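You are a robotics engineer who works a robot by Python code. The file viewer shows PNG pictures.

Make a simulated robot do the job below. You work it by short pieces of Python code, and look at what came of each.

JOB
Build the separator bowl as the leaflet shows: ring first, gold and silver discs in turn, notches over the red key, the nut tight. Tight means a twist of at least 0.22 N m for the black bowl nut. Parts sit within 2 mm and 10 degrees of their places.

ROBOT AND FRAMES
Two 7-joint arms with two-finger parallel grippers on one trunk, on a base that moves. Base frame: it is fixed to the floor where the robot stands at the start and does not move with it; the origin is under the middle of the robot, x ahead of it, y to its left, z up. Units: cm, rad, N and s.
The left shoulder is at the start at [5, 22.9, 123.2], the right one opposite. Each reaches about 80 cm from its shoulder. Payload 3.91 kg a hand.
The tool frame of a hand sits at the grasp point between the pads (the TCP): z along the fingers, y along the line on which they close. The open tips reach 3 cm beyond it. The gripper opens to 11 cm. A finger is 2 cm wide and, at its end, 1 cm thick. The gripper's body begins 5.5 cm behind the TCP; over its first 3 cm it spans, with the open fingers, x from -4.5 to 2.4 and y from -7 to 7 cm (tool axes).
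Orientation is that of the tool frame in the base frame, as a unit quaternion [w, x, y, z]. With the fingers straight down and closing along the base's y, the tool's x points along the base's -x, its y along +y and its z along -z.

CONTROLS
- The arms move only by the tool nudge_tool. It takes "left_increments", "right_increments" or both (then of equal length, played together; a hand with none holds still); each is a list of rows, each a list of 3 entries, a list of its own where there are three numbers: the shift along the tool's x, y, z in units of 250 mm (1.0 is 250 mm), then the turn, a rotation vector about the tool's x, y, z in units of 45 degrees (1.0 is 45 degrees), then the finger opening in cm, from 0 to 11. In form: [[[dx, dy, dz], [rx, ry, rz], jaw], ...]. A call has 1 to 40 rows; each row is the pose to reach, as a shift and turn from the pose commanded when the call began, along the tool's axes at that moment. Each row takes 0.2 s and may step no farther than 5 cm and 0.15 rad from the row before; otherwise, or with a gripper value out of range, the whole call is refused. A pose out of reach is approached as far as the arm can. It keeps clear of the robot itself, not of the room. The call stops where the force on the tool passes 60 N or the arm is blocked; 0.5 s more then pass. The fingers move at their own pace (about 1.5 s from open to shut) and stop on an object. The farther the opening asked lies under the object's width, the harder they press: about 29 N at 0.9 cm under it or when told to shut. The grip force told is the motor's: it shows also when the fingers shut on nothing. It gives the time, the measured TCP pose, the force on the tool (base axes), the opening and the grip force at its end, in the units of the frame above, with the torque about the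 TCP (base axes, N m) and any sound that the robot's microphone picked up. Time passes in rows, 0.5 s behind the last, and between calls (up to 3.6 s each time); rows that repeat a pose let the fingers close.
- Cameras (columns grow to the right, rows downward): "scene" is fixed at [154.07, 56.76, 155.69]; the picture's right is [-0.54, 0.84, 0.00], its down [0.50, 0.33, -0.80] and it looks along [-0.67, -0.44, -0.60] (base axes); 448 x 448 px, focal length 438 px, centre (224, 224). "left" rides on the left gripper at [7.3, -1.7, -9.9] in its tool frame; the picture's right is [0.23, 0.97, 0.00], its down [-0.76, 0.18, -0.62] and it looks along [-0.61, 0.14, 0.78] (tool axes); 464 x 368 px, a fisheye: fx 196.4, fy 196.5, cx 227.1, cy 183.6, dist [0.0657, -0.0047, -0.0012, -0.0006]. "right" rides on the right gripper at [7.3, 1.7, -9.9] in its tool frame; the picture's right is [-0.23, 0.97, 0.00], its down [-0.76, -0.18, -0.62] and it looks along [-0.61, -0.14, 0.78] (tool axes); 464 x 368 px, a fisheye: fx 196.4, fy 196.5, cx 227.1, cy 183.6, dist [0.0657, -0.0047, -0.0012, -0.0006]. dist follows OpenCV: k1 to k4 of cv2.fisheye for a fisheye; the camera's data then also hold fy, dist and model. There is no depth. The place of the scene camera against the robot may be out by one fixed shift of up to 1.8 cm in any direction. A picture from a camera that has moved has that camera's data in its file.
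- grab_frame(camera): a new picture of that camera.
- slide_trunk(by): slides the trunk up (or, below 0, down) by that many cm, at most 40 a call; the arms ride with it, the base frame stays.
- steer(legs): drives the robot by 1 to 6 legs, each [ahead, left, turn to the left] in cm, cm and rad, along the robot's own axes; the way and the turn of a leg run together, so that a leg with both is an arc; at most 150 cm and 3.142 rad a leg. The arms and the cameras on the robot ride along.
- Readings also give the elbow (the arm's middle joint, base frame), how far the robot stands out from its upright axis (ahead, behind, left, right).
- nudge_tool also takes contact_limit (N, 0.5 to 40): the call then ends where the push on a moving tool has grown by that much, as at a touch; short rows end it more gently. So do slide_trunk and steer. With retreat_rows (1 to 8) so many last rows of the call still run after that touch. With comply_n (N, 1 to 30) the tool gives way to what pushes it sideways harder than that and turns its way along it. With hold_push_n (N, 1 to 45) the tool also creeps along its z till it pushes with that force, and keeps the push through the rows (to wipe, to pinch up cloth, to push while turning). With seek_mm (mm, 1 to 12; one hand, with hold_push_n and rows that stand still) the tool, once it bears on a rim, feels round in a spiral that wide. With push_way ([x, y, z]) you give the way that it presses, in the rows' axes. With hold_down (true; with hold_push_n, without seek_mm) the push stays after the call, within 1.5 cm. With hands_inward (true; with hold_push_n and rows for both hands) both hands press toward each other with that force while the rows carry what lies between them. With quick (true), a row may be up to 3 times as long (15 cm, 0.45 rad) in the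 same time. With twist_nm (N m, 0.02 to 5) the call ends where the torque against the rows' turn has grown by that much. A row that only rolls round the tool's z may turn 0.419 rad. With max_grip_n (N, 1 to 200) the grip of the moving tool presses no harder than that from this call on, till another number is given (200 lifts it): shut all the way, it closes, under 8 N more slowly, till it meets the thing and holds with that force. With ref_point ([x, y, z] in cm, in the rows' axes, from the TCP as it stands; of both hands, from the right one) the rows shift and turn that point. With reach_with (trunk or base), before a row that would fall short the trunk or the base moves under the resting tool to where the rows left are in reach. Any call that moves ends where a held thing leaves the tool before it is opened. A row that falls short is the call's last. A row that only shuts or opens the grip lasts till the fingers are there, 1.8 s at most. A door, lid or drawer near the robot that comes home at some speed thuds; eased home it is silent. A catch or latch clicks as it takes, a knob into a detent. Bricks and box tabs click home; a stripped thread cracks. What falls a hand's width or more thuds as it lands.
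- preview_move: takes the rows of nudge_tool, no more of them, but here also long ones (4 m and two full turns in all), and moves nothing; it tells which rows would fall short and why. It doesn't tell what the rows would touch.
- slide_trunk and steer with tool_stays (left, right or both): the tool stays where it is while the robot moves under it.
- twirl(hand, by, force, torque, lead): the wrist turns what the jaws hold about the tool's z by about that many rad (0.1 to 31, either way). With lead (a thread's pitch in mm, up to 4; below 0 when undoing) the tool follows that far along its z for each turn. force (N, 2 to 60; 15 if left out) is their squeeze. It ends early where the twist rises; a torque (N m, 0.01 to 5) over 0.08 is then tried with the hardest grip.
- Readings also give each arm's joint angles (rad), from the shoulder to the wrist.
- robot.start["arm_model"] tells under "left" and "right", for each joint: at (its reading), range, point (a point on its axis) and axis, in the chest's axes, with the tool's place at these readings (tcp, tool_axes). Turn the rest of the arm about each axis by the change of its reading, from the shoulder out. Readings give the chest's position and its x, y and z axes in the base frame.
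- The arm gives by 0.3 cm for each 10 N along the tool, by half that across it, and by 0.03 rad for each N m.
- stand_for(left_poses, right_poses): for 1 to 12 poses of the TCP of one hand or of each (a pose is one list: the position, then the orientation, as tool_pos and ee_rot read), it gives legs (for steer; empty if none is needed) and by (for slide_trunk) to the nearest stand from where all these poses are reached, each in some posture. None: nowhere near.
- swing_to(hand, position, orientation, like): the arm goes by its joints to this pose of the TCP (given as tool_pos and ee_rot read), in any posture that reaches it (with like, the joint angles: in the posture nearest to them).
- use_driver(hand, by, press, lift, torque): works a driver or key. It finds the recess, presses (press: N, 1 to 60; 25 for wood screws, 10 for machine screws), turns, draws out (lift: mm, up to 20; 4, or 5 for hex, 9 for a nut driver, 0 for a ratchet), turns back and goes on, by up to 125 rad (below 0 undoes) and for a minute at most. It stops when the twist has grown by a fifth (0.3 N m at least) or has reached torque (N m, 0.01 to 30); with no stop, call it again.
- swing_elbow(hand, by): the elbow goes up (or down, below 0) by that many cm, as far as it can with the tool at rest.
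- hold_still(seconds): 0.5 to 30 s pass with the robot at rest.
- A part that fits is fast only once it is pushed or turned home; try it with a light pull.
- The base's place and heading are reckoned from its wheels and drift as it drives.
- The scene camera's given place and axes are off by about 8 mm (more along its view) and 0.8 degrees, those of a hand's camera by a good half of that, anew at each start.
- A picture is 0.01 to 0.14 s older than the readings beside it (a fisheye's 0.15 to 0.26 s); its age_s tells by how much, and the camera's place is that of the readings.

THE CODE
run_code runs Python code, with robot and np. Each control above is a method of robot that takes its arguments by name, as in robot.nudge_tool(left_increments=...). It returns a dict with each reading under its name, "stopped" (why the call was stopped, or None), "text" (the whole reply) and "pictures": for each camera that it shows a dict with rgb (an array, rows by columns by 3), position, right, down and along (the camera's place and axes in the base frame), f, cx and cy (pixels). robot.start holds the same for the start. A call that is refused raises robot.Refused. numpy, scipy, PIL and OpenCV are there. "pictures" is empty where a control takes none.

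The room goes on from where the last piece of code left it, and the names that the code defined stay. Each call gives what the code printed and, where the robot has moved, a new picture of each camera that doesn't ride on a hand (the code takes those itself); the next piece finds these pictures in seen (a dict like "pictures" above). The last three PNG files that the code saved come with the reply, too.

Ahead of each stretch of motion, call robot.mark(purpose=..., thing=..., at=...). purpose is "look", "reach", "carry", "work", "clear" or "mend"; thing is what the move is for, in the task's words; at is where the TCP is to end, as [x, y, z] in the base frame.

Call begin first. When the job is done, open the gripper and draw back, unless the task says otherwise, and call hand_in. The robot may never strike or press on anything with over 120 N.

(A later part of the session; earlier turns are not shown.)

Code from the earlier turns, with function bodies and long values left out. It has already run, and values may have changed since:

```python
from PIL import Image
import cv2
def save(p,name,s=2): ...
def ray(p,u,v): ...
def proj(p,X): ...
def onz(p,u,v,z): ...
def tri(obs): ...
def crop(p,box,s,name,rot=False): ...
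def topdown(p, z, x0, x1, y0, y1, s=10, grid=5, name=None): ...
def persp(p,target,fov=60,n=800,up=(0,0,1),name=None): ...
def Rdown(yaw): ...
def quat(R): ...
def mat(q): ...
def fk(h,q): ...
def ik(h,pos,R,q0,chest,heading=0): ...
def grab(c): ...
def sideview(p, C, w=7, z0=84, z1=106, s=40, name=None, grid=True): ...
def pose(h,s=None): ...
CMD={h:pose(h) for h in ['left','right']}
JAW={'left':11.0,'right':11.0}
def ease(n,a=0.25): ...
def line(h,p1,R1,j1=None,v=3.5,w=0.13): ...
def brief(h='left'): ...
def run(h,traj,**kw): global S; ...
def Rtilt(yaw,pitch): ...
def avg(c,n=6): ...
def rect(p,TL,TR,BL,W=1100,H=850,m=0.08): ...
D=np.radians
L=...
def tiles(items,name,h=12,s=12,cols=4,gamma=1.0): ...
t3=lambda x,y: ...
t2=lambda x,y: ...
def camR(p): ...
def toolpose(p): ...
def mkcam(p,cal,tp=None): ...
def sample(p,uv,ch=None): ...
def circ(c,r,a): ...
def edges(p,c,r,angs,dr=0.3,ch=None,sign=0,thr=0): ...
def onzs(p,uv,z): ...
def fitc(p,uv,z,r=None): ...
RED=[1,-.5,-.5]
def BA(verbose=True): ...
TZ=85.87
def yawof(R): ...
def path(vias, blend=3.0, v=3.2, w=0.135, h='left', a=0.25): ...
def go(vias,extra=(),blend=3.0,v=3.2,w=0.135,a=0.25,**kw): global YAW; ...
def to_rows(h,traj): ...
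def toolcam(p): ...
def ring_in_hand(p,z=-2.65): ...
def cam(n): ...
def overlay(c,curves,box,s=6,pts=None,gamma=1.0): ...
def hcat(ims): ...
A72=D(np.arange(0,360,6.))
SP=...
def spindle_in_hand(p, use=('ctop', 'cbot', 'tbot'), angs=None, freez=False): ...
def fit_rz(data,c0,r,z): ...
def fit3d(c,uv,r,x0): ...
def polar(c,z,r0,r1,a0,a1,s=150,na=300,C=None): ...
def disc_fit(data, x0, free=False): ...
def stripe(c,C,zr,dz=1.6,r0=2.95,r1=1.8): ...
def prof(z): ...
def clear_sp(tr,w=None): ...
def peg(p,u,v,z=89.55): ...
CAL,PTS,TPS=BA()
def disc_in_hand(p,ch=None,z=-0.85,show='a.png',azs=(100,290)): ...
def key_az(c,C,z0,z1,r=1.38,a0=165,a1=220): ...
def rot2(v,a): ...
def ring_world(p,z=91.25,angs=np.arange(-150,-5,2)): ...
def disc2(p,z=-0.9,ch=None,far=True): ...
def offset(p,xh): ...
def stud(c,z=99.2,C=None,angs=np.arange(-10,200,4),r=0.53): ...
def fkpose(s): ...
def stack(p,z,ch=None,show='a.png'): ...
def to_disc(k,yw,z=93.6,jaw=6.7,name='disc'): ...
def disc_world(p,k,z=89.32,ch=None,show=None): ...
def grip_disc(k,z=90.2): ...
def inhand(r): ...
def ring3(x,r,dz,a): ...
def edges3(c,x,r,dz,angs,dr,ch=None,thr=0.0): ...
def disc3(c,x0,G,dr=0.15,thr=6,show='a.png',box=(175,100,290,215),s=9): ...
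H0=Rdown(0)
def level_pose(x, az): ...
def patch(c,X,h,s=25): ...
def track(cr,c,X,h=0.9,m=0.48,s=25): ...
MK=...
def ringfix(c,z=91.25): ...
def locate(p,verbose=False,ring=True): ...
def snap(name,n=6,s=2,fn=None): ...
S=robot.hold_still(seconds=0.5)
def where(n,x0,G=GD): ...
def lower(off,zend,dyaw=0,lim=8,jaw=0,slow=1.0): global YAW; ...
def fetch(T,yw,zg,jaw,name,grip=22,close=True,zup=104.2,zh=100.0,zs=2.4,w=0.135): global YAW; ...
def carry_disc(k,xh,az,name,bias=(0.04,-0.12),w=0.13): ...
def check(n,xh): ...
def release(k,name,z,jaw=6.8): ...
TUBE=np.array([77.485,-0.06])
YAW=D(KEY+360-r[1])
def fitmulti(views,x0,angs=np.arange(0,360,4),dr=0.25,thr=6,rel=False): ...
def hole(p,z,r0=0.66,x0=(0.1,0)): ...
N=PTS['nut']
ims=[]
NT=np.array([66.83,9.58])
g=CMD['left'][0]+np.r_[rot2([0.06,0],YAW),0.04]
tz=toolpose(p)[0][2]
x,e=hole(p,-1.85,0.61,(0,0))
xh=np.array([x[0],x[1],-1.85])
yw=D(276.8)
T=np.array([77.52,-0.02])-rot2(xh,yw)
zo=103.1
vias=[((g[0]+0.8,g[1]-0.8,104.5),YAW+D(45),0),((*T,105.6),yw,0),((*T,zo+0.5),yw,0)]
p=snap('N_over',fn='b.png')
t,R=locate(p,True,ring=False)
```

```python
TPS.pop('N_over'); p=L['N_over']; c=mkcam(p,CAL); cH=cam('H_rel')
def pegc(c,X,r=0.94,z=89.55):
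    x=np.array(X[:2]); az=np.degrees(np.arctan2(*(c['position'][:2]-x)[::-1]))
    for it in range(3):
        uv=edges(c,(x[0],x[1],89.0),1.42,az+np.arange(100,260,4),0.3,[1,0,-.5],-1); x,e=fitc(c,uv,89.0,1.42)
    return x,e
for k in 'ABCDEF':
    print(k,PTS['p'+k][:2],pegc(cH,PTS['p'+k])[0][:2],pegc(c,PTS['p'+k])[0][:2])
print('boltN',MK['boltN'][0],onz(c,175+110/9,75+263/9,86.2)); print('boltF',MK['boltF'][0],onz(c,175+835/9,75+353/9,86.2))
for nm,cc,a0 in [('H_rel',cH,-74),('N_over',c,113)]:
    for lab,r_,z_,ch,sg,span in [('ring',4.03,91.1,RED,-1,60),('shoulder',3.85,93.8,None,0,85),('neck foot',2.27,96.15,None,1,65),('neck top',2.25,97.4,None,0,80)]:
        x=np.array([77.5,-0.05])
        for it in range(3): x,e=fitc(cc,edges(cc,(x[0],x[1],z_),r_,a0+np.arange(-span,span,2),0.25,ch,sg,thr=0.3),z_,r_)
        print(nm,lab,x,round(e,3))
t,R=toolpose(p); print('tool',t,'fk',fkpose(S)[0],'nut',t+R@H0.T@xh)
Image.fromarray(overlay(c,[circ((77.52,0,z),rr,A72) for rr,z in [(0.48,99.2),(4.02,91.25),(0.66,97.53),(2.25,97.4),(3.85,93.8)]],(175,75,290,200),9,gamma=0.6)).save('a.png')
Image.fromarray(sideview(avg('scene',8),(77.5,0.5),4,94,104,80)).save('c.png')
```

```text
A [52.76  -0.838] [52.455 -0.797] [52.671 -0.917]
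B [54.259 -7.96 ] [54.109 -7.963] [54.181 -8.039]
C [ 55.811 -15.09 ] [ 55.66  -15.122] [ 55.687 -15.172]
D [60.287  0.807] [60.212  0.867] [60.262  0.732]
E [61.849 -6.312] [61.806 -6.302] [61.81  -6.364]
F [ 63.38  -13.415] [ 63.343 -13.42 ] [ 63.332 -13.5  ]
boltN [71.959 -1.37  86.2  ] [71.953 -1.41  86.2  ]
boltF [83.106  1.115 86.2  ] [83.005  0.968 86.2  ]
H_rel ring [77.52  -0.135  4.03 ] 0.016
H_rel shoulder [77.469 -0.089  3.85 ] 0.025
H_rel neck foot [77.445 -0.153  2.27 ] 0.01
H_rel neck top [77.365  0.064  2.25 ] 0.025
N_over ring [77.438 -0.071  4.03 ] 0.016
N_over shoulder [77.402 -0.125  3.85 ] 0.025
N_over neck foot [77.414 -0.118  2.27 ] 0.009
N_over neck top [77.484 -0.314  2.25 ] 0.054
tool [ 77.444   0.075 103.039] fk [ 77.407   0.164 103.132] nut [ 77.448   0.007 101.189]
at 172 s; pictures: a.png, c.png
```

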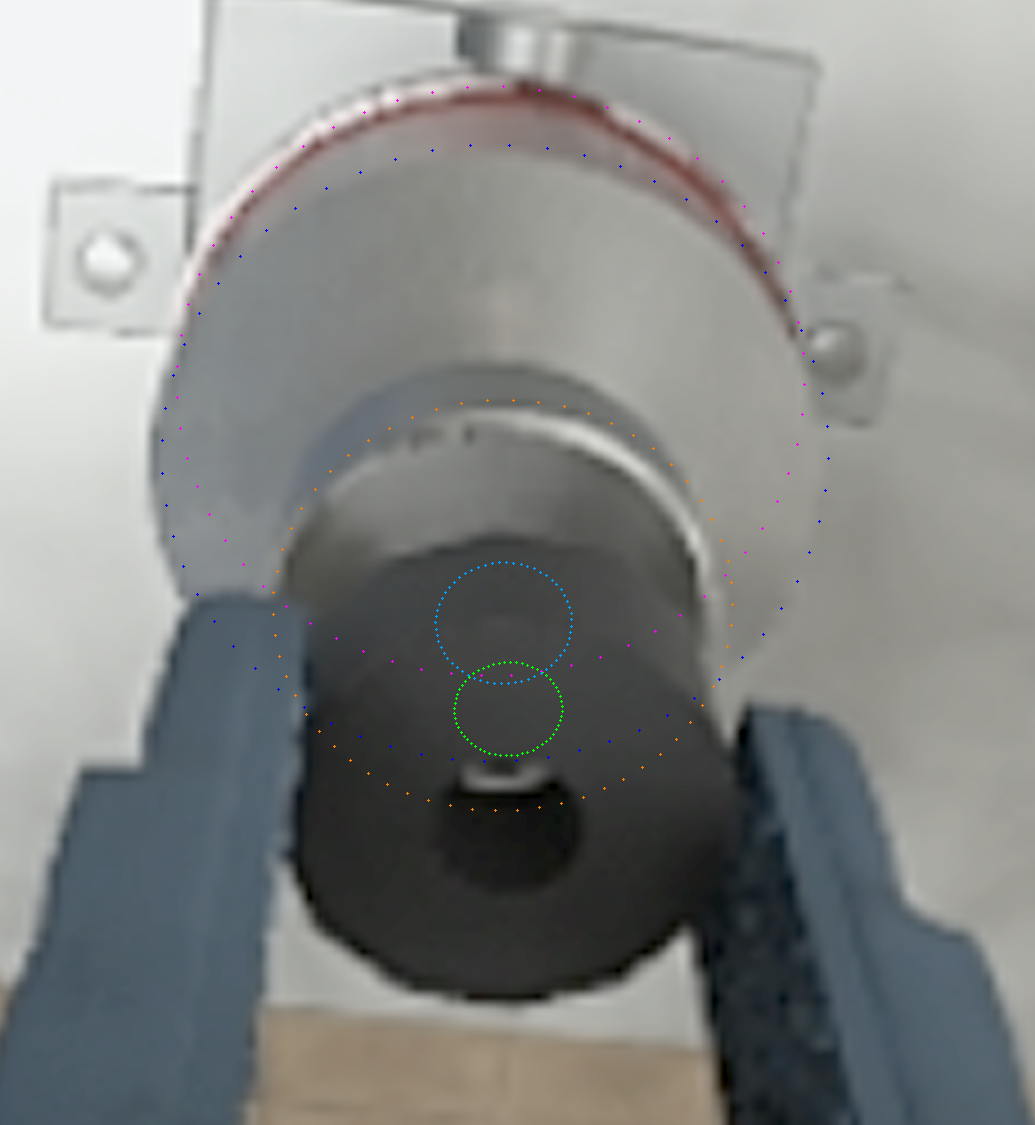

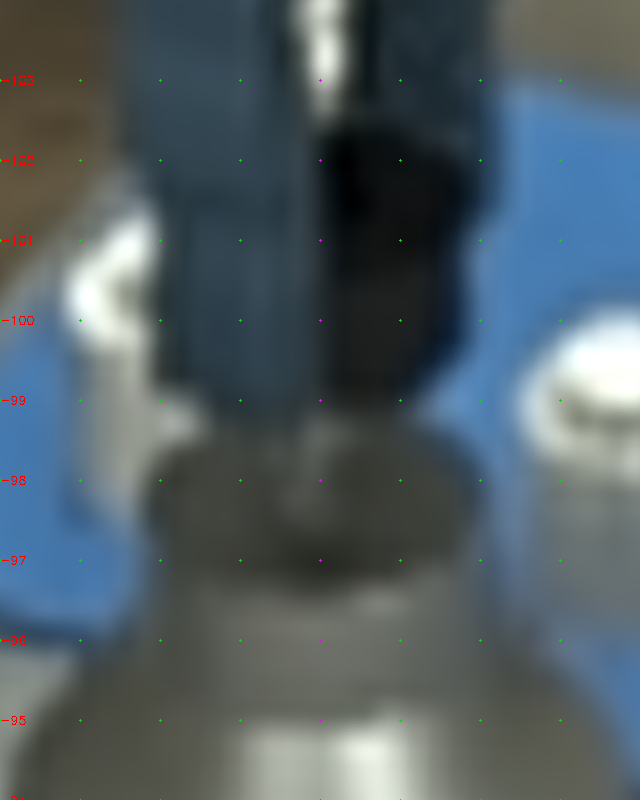

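```python
g=CMD['left'][0]+[-0.01,-0.1,0]; R=CMD['left'][1]
zs=[103.02]+list(np.arange(102.88,101.3,-0.13))
run('left',[(np.array([g[0],g[1],z]),R,0) for z in zs],contact_limit=5)
def nutview(n):
    p=snap(n); c=mkcam(p,CAL); t,R=toolpose(p); a0=np.degrees(np.arctan2(*(c['position'][:2]-SP)[::-1])); out=[]
    for lab,r_,z_,ch,sg,span in [('ring',4.03,91.1,RED,-1,60),('shoulder',3.85,93.8,None,0,85),('neck foot',2.27,96.15,None,0,65)]:
        x=np.array([77.5,-0.05])
        for it in range(3): x,e=fitc(c,edges(c,(x[0],x[1],z_),r_,a0+np.arange(-span,span,2),0.22,ch,sg,thr=0.2),z_,r_)
        out.append(x[:2])
    print('tool',t,'fk',fkpose(S)[0],'bowl',np.array(out).round(2).tolist(),'nut',t+R@H0.T@xh)
    Image.fromarray(hcat([overlay(toolcam(p),[circ(xh,0.61,A72),circ(xh,1.85,A72)],(180,85,285,200),7,gamma=0.6),sideview(avg('scene',8),(77.5,0.5),3.5,94,104,80)])).save('a.png')
nutview('N_touch')
```

```text
t 173.9 pos [ 77.41   0.04 102.85] cmd [ 77.41   0.04 102.85] yaw -83.7 z [-0.     0.003 -1.   ] F [0.2, -0.6, 0.7] T [0.03, 0.02, -0.02] w 3.58 grip 28.6 q [1.51, 0.251, -1.497, 1.114, -1.649, 1.599, 2.541] chest [20.8, -7.32, 123.01] stopped stopped in row 6 (left hand): the force on the tool changed by as much as was asked; the commanded pose now lies on the row's line, as far along as the tool got
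    stops so far: 1 | stopped in row 6 (left hand): the force on the tool changed by as much as was asked; the commanded pose now lies on the row's line, as far along as the tool got
tool [ 77.431  -0.037 102.842] fk [ 77.343  -0.055 102.956] bowl [[77.48, -0.1], [77.48, -0.13], [77.45, -0.15]] nut [ 77.432  -0.105 100.991]
at 174 s; pictures: scene, a.png
```

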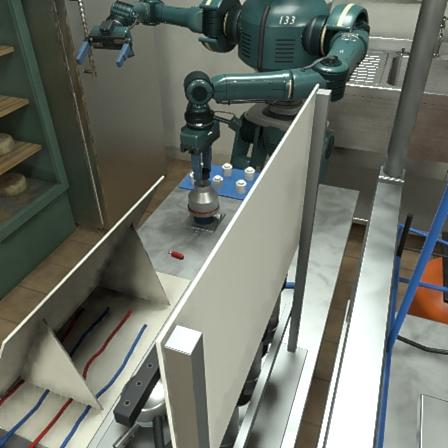

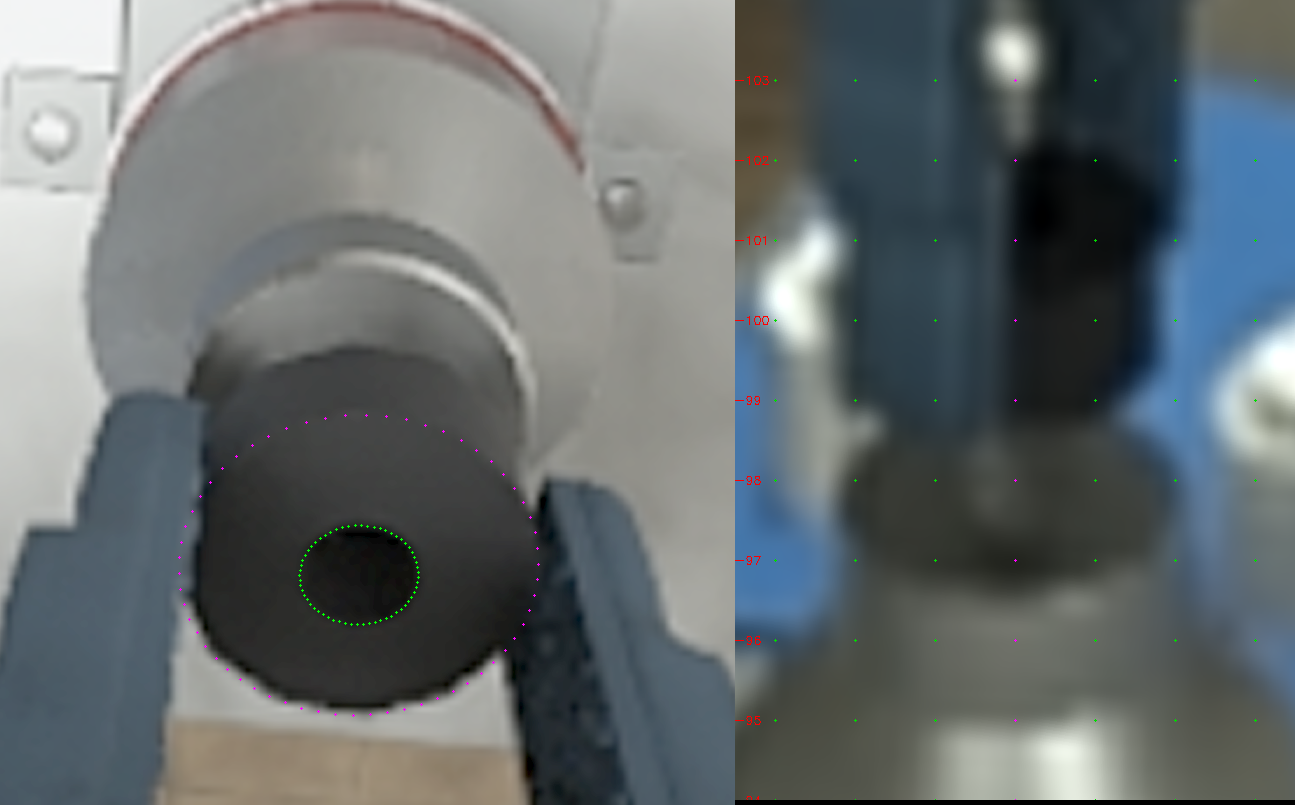

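```python
def roll(total,jaw=0,step=0.28,shift=(0,0,0),**kw):
    global S,YAW
    n=int(np.ceil(abs(total)/step/(1-2*0.12*(1-2/np.pi)))); sh=(CMD['left'][1].T@np.array(shift,float)/25).round(6).tolist()
    rows=[[sh,[0,0,round(float(total*s/(np.pi/4)),5)],jaw] for s in ease(n,0.12)]
    if np.any(shift): rows=[[sh,[0,0,0],jaw]]+rows
    q0=S['left_joint angles'][6]
    S=robot.nudge_tool(left_increments=rows,**kw); JAW['left']=jaw; CMD['left']=pose('left'); YAW+=S['left_joint angles'][6]-q0; brief()
robot.mark(purpose="work",thing="nut",at=[77.5,-0.1,100.9])
roll(D(298),shift=(0.04,-0.03,-0.1),hold_push_n=5,twist_nm=0.15)
nutview('N_t1')
```

```text
t 178.8 pos [ 77.48  -0.07 101.71] cmd [ 77.48  -0.07 101.71] yaw -21.7 z [-0.    -0.002 -1.   ] F [2.0, -2.1, 4.0] T [-0.07, -0.02, 0.02] w 3.58 grip 29.3 q [1.525, 0.25, -1.569, 1.105, -1.606, 1.541, -2.665] chest [20.79, -7.33, 123.01] stopped None
    stops so far: 1
tool [ 77.493  -0.066 101.63 ] fk [ 77.494  -0.026 101.717] bowl [[77.45, -0.06], [77.45, -0.03], [77.48, -0.04]] nut [77.559 -0.101 99.78 ]
at 179 s; pictures: scene, a.png
```

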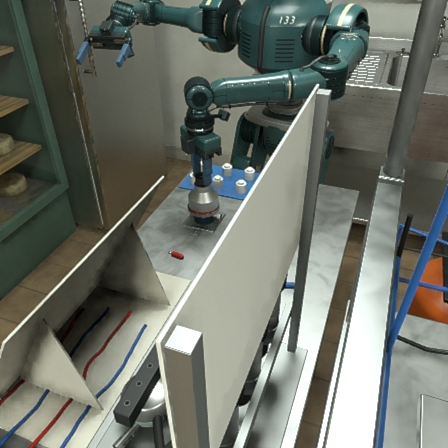

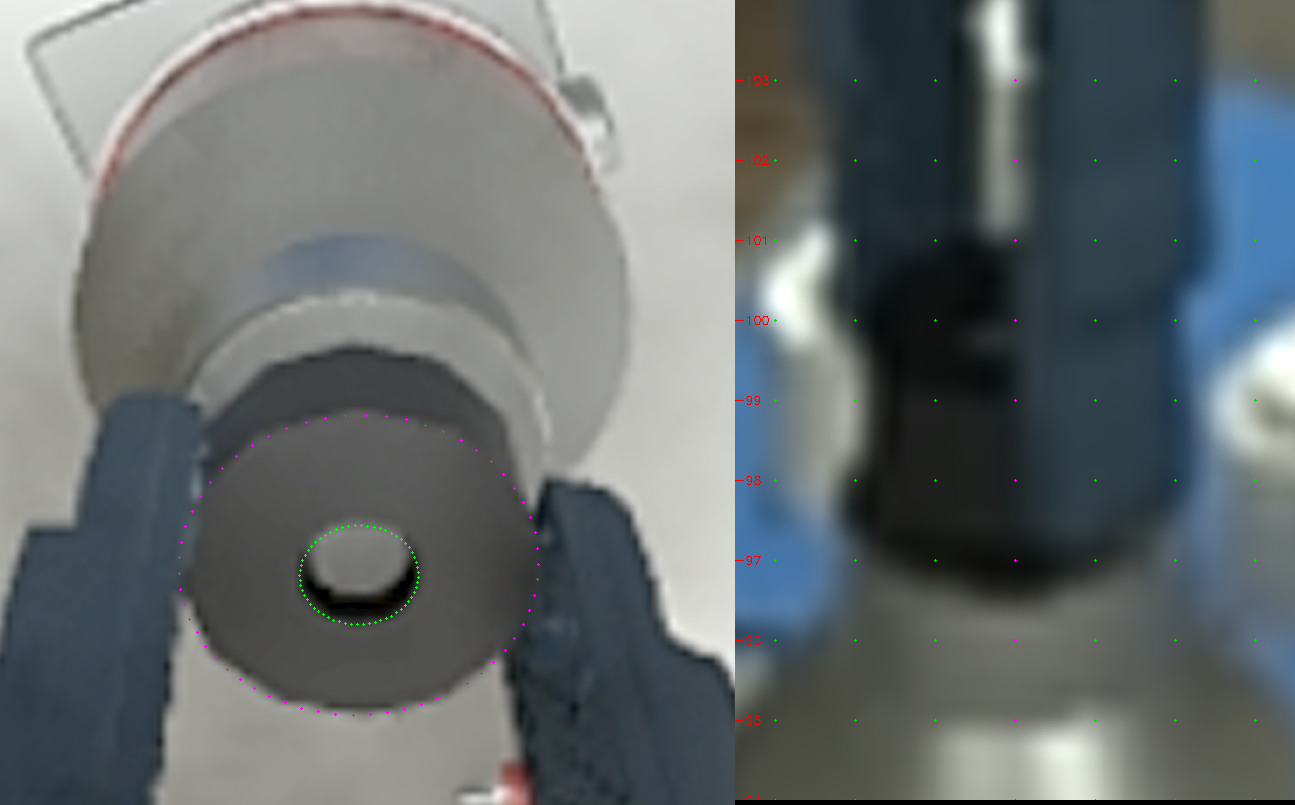

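```python
S=robot.twirl(hand='left',by=12.6,force=18,torque=0.32,lead=2.0)
CMD['left']=pose('left'); JAW['left']=S['left_width']; brief(); print({k:v for k,v in S.items() if k not in robot.start})
nutview('N_t2')
```

```text
t 212.6 pos [ 77.51  -0.22 101.24] cmd [ 77.51  -0.22 101.24] yaw 156.0 z [-0.002  0.019 -1.   ] F [0.8, 0.1, 0.2] T [-0.03, -0.01, 0.02] w 5.53 grip 0.0 q [1.492, 0.236, -1.52, 1.094, -1.663, 1.58, 0.438] chest [20.81, -7.32, 123.01] stopped None
    stops so far: 1 | fingers rolled: 12.601 | strokes: 6
{'left_mean force': [0.0, -0.23, -0.06], 'right_mean force': [0.15, -0.1, -0.02], 'stops so far': 1, 'fingers rolled': 12.601, 'strokes': 6}
tool [ 77.56   -0.182 101.16 ] fk [ 77.43   -0.115 101.352] bowl [[77.58, -0.09], [77.48, -0.07], [77.5, -0.08]] nut [77.491 -0.116 99.311]
at 213 s; pictures: scene, a.png
```

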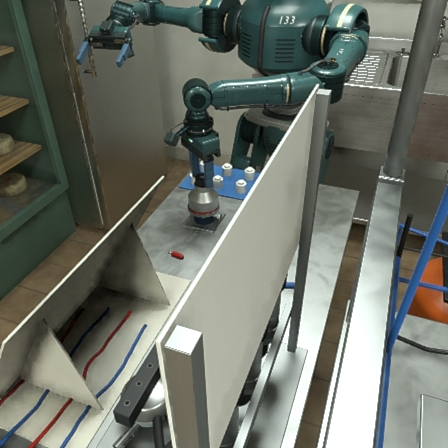

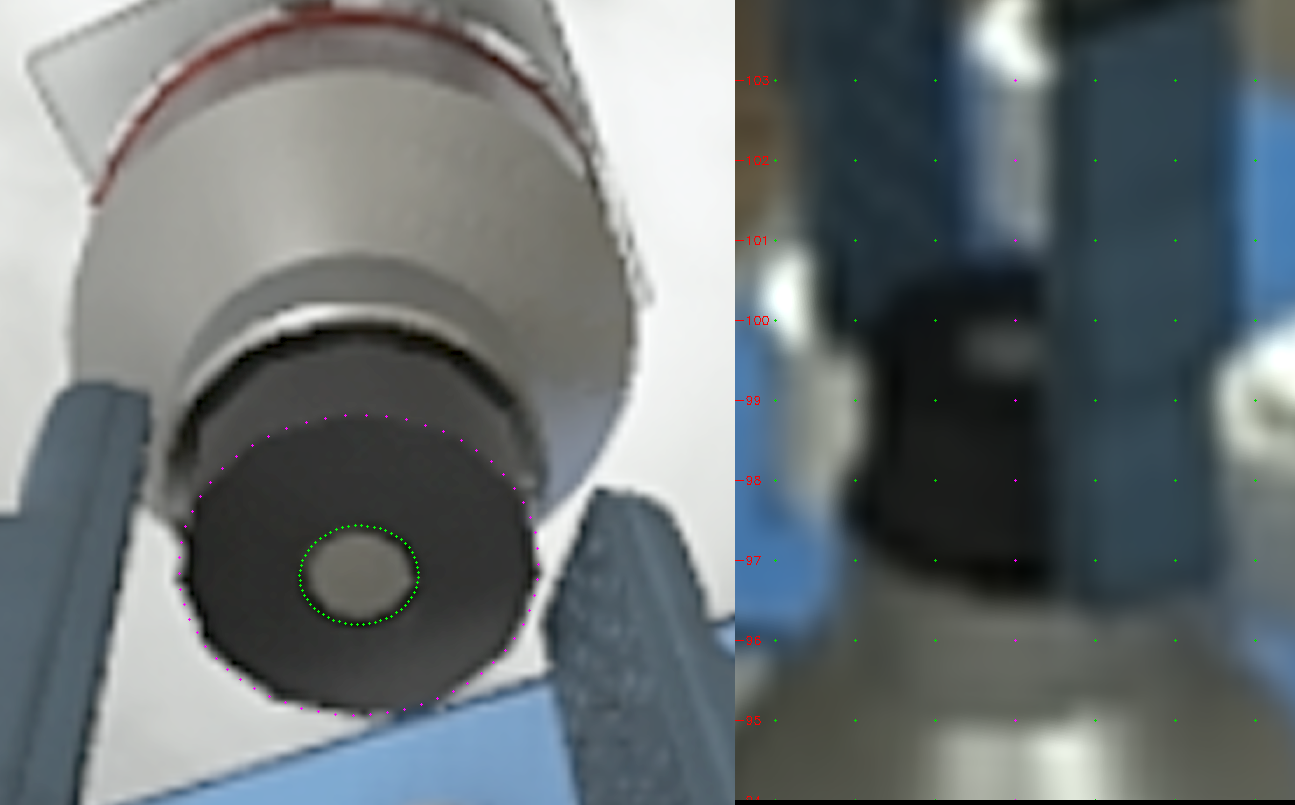

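```python
print(S['text'][-400:])
CMD['left']=toolpose(L['N_t2']); YAW=yawof(CMD['left'][1]); g=CMD['left'][0]+[-0.03,0.08,0]
run('left',[(g,Rdown(YAW),4.5)])
S=robot.twirl(hand='left',by=16,force=18,torque=0.32,lead=2.0)
CMD['left']=pose('left'); JAW['left']=S['left_width']; brief(); print({k:v for k,v in S.items() if k not in robot.start})
nutview('N_t3')
```

```text
rce: 0.0
right_joint angles: [1.696, 1.723, -1.501, 2.246, -1.763, 0.613, -2.822]
right_elbow: [23.37, -61.28, 122.7]
trunk travel left (down, up): [-45.0, 5.3]
robot x, y, heading: [21.07, -7.34, 0.003]
stands out: [66.5, 29.5, 34.6, 59.9]
chest position: [20.81, -7.32, 123.01]
chest axes: [[1.0, 0.0004, 0.0], [-0.0004, 1.0, 0.0], [0.0, 0.0, 1.0]]
stops so far: 1
fingers rolled: 12.601
strokes: 6
t 213.3 pos [ 77.52  -0.05 101.29] cmd [ 77.53  -0.1  101.16] yaw 156.1 z [ 0.007  0.003 -1.   ] F [0.2, 0.1, -0.2] T [0.04, -0.01, 0.02] w 4.5 grip 0.1 q [1.489, 0.25, -1.515, 1.11, -1.665, 1.564, 0.44] chest [20.81, -7.33, 123.01] stopped None
    stops so far: 1
t 237.3 pos [ 77.51  -0.04 101.01] cmd [ 77.51  -0.04 101.01] yaw 57.0 z [ 0.008  0.002 -1.   ] F [-0.7, -0.8, 0.5] T [-0.01, 0.0, 0.01] w 5.54 grip 0.0 q [1.499, 0.251, -1.543, 1.114, -1.644, 1.546, -1.285] chest [20.81, -7.32, 123.01] stopped the twist at the wrist rose to the torque asked for
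    stops so far: 1 | fingers rolled: 8.622 | strokes: 5 | stopped: the twist at the wrist rose to the torque asked for
{'left_mean force': [-0.15, 0.17, -0.15], 'right_mean force': [-0.02, -0.15, 0.14], 'stops so far': 1, 'fingers rolled': 8.622, 'strokes': 5}
tool [ 77.535  -0.104 100.969] fk [ 77.413  -0.087 101.097] bowl [[77.55, -0.1], [77.54, -0.09], [77.52, -0.09]] nut [77.593 -0.041 99.119]
at 237 s; pictures: scene, a.png
```

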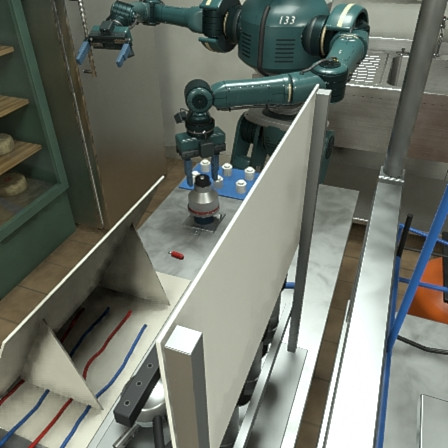

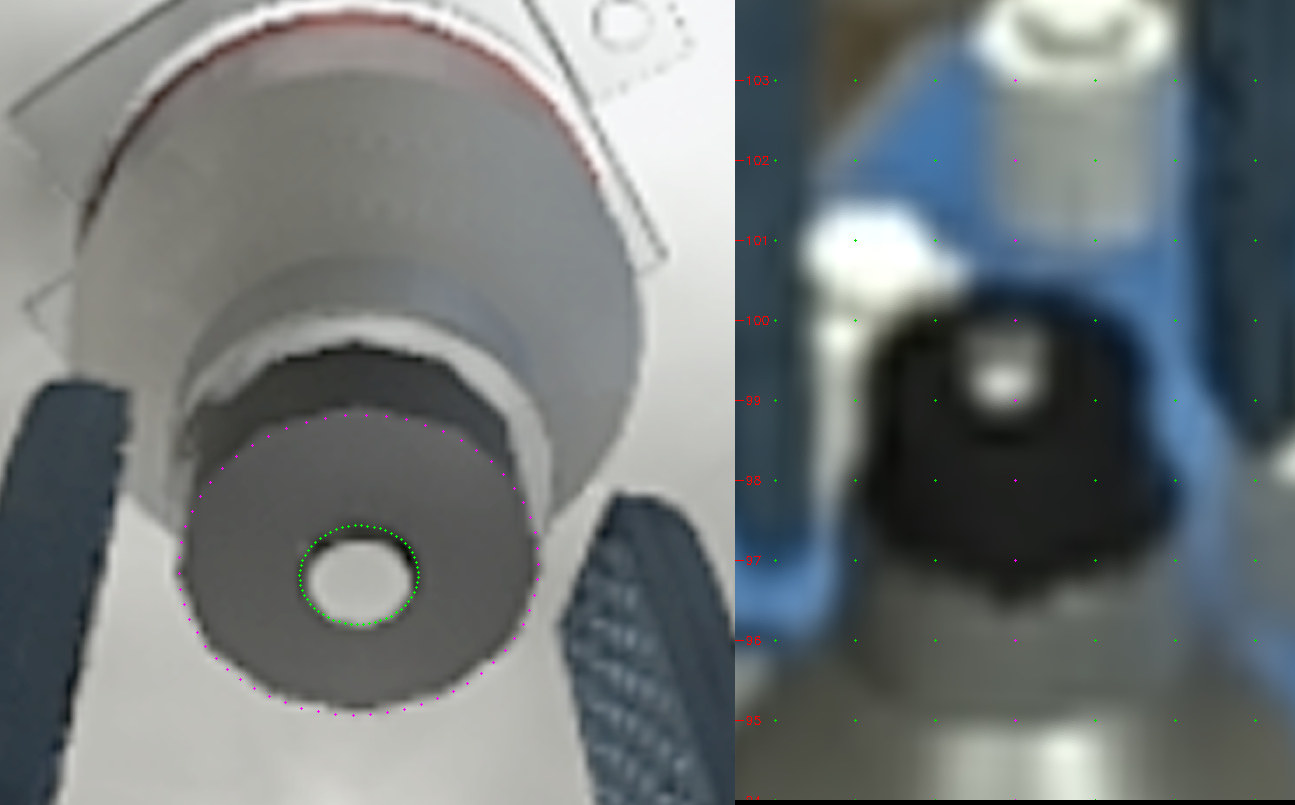

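```python
CMD['left']=toolpose(L['N_t3']); YAW=yawof(CMD['left'][1]); g=CMD['left'][0]; JAW['left']=5.5
robot.mark(purpose="clear",thing="nut",at=[60,0,110])
go([((g[0],g[1],108),YAW,7.0),((60,0,110),D(20),10.0)],blend=4.5,v=3.0,a=0.35)
p=snap('end',fn='b.png'); c=mkcam(p,CAL)
Image.fromarray(hcat([sideview(c,SP,5,84,102,55),sideview(avg('scene',8),(77.5,0.5),5,84,102,55)])).save('a.png')
c3=mkcam(L['N_t3'],CAL); C=(77.54,-0.09)
cv=[circ((*C,z),rr,A72) for rr,z in [(1.87,97.58),(1.87,99.05),(2.25,97.45),(3.85,91.3),(4.02,91.3)]]
Image.fromarray(overlay(c3,cv,(180,80,285,200),8,gamma=0.6)).save('c.png')
```

```text
t 240.0 pos [ 59.89  -0.02 109.8 ] cmd [ 60.   0. 110.] yaw 20.5 z [ 0.003 -0.004 -1.   ] F [-0.4, 1.1, -0.1] T [0.0, 0.02, -0.02] w 9.96 grip 0.1 q [1.613, 0.513, -1.419, 1.937, -1.478, 1.716, -1.353] chest [20.81, -7.31, 123.01] stopped None
    stops so far: 1
at 240 s; pictures: scene, b.png, a.png, c.png
```

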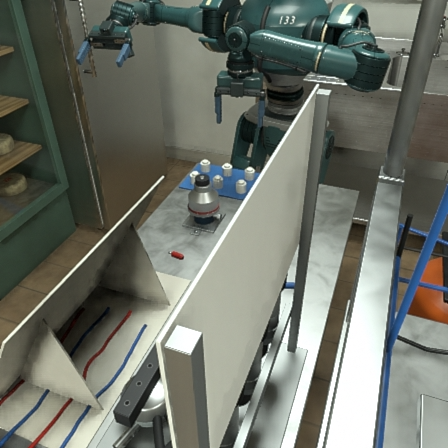

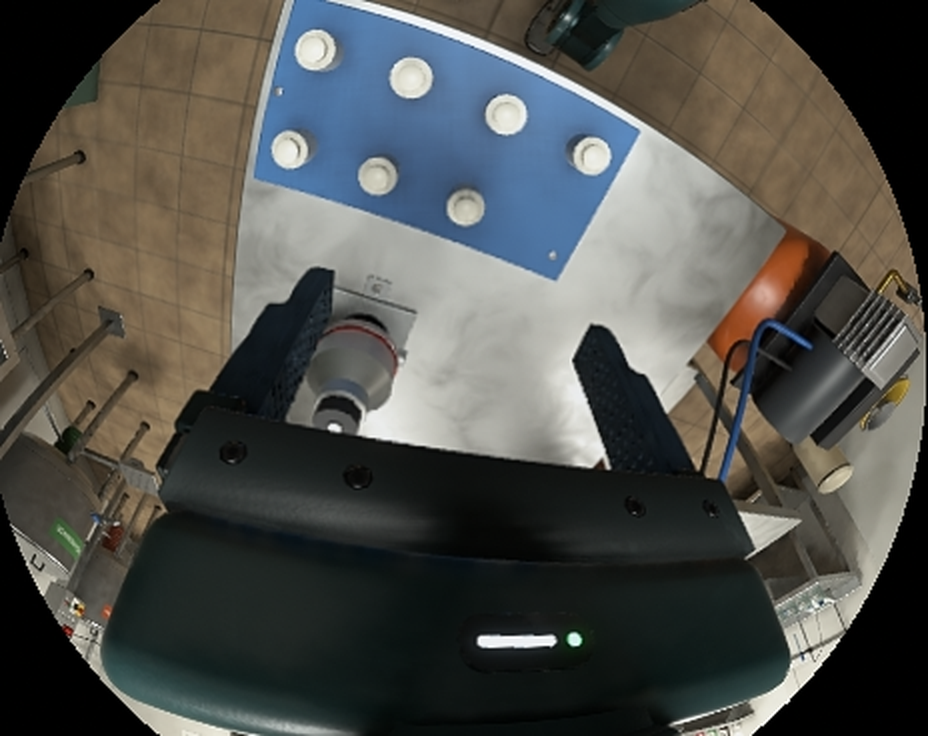

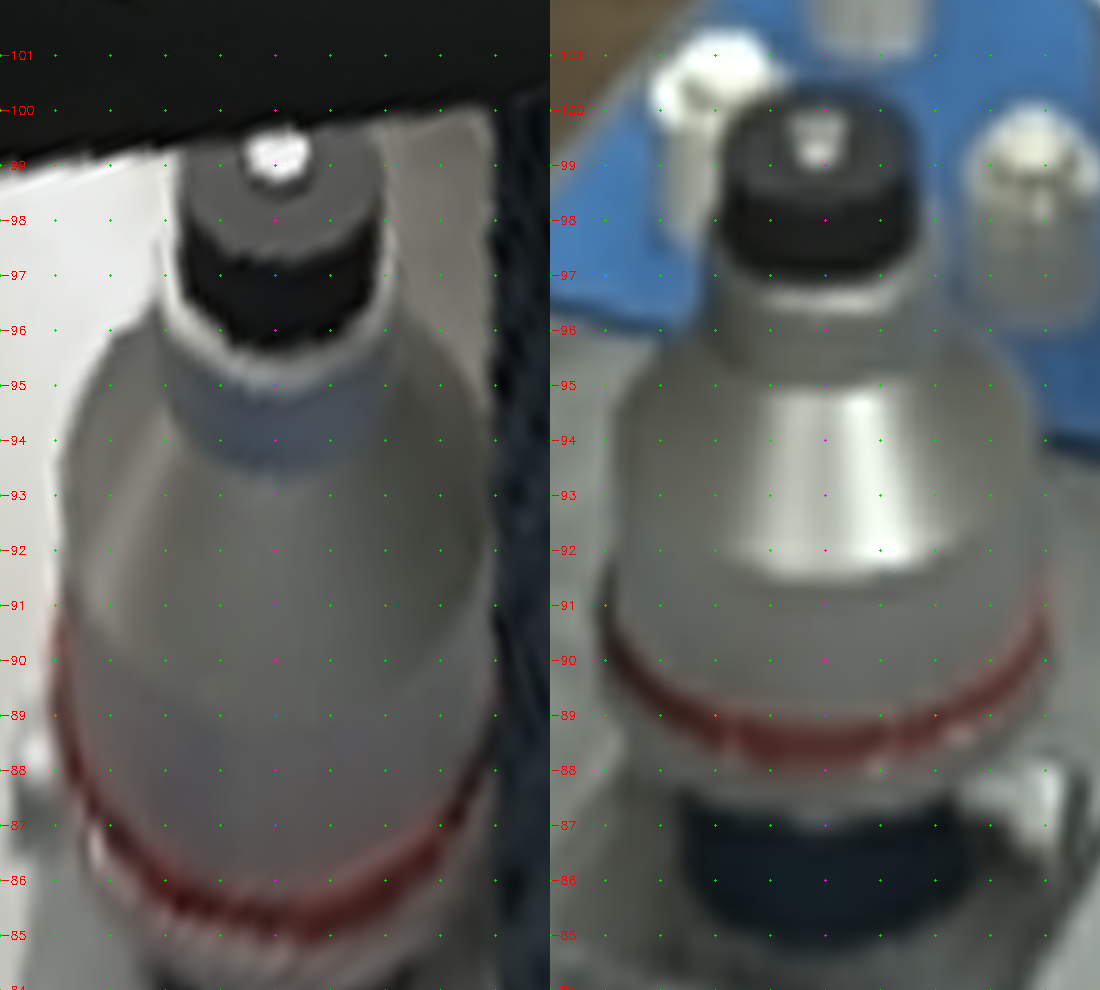

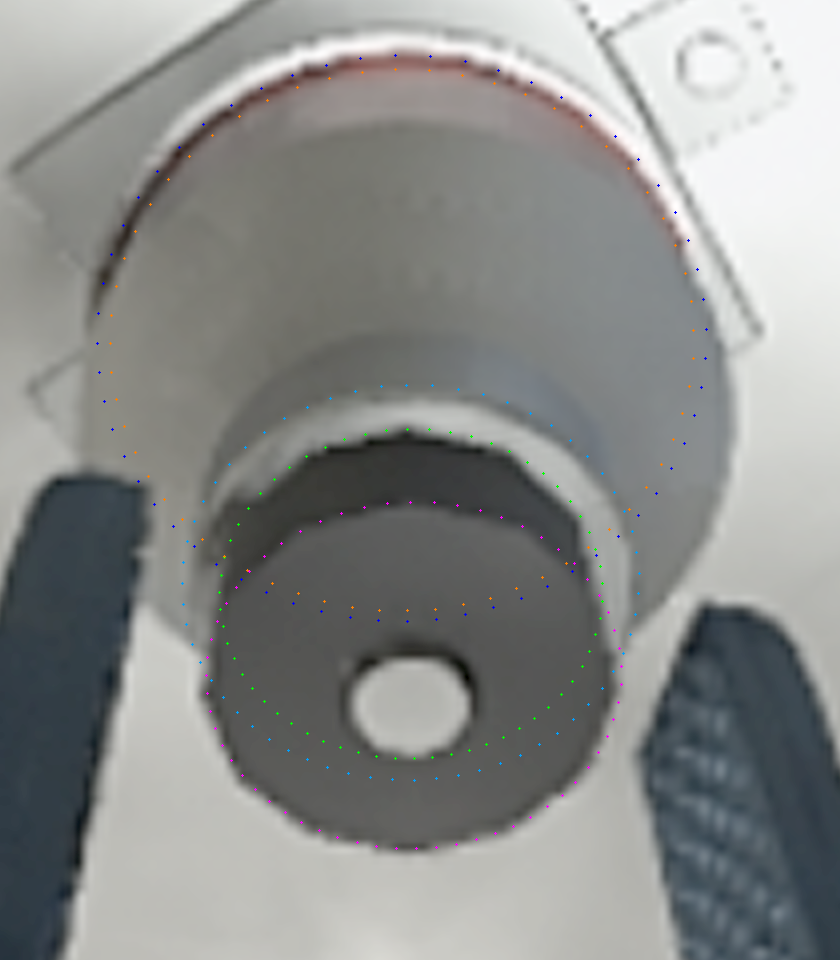

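Request:
hand_in()

```text
Handed in.
```

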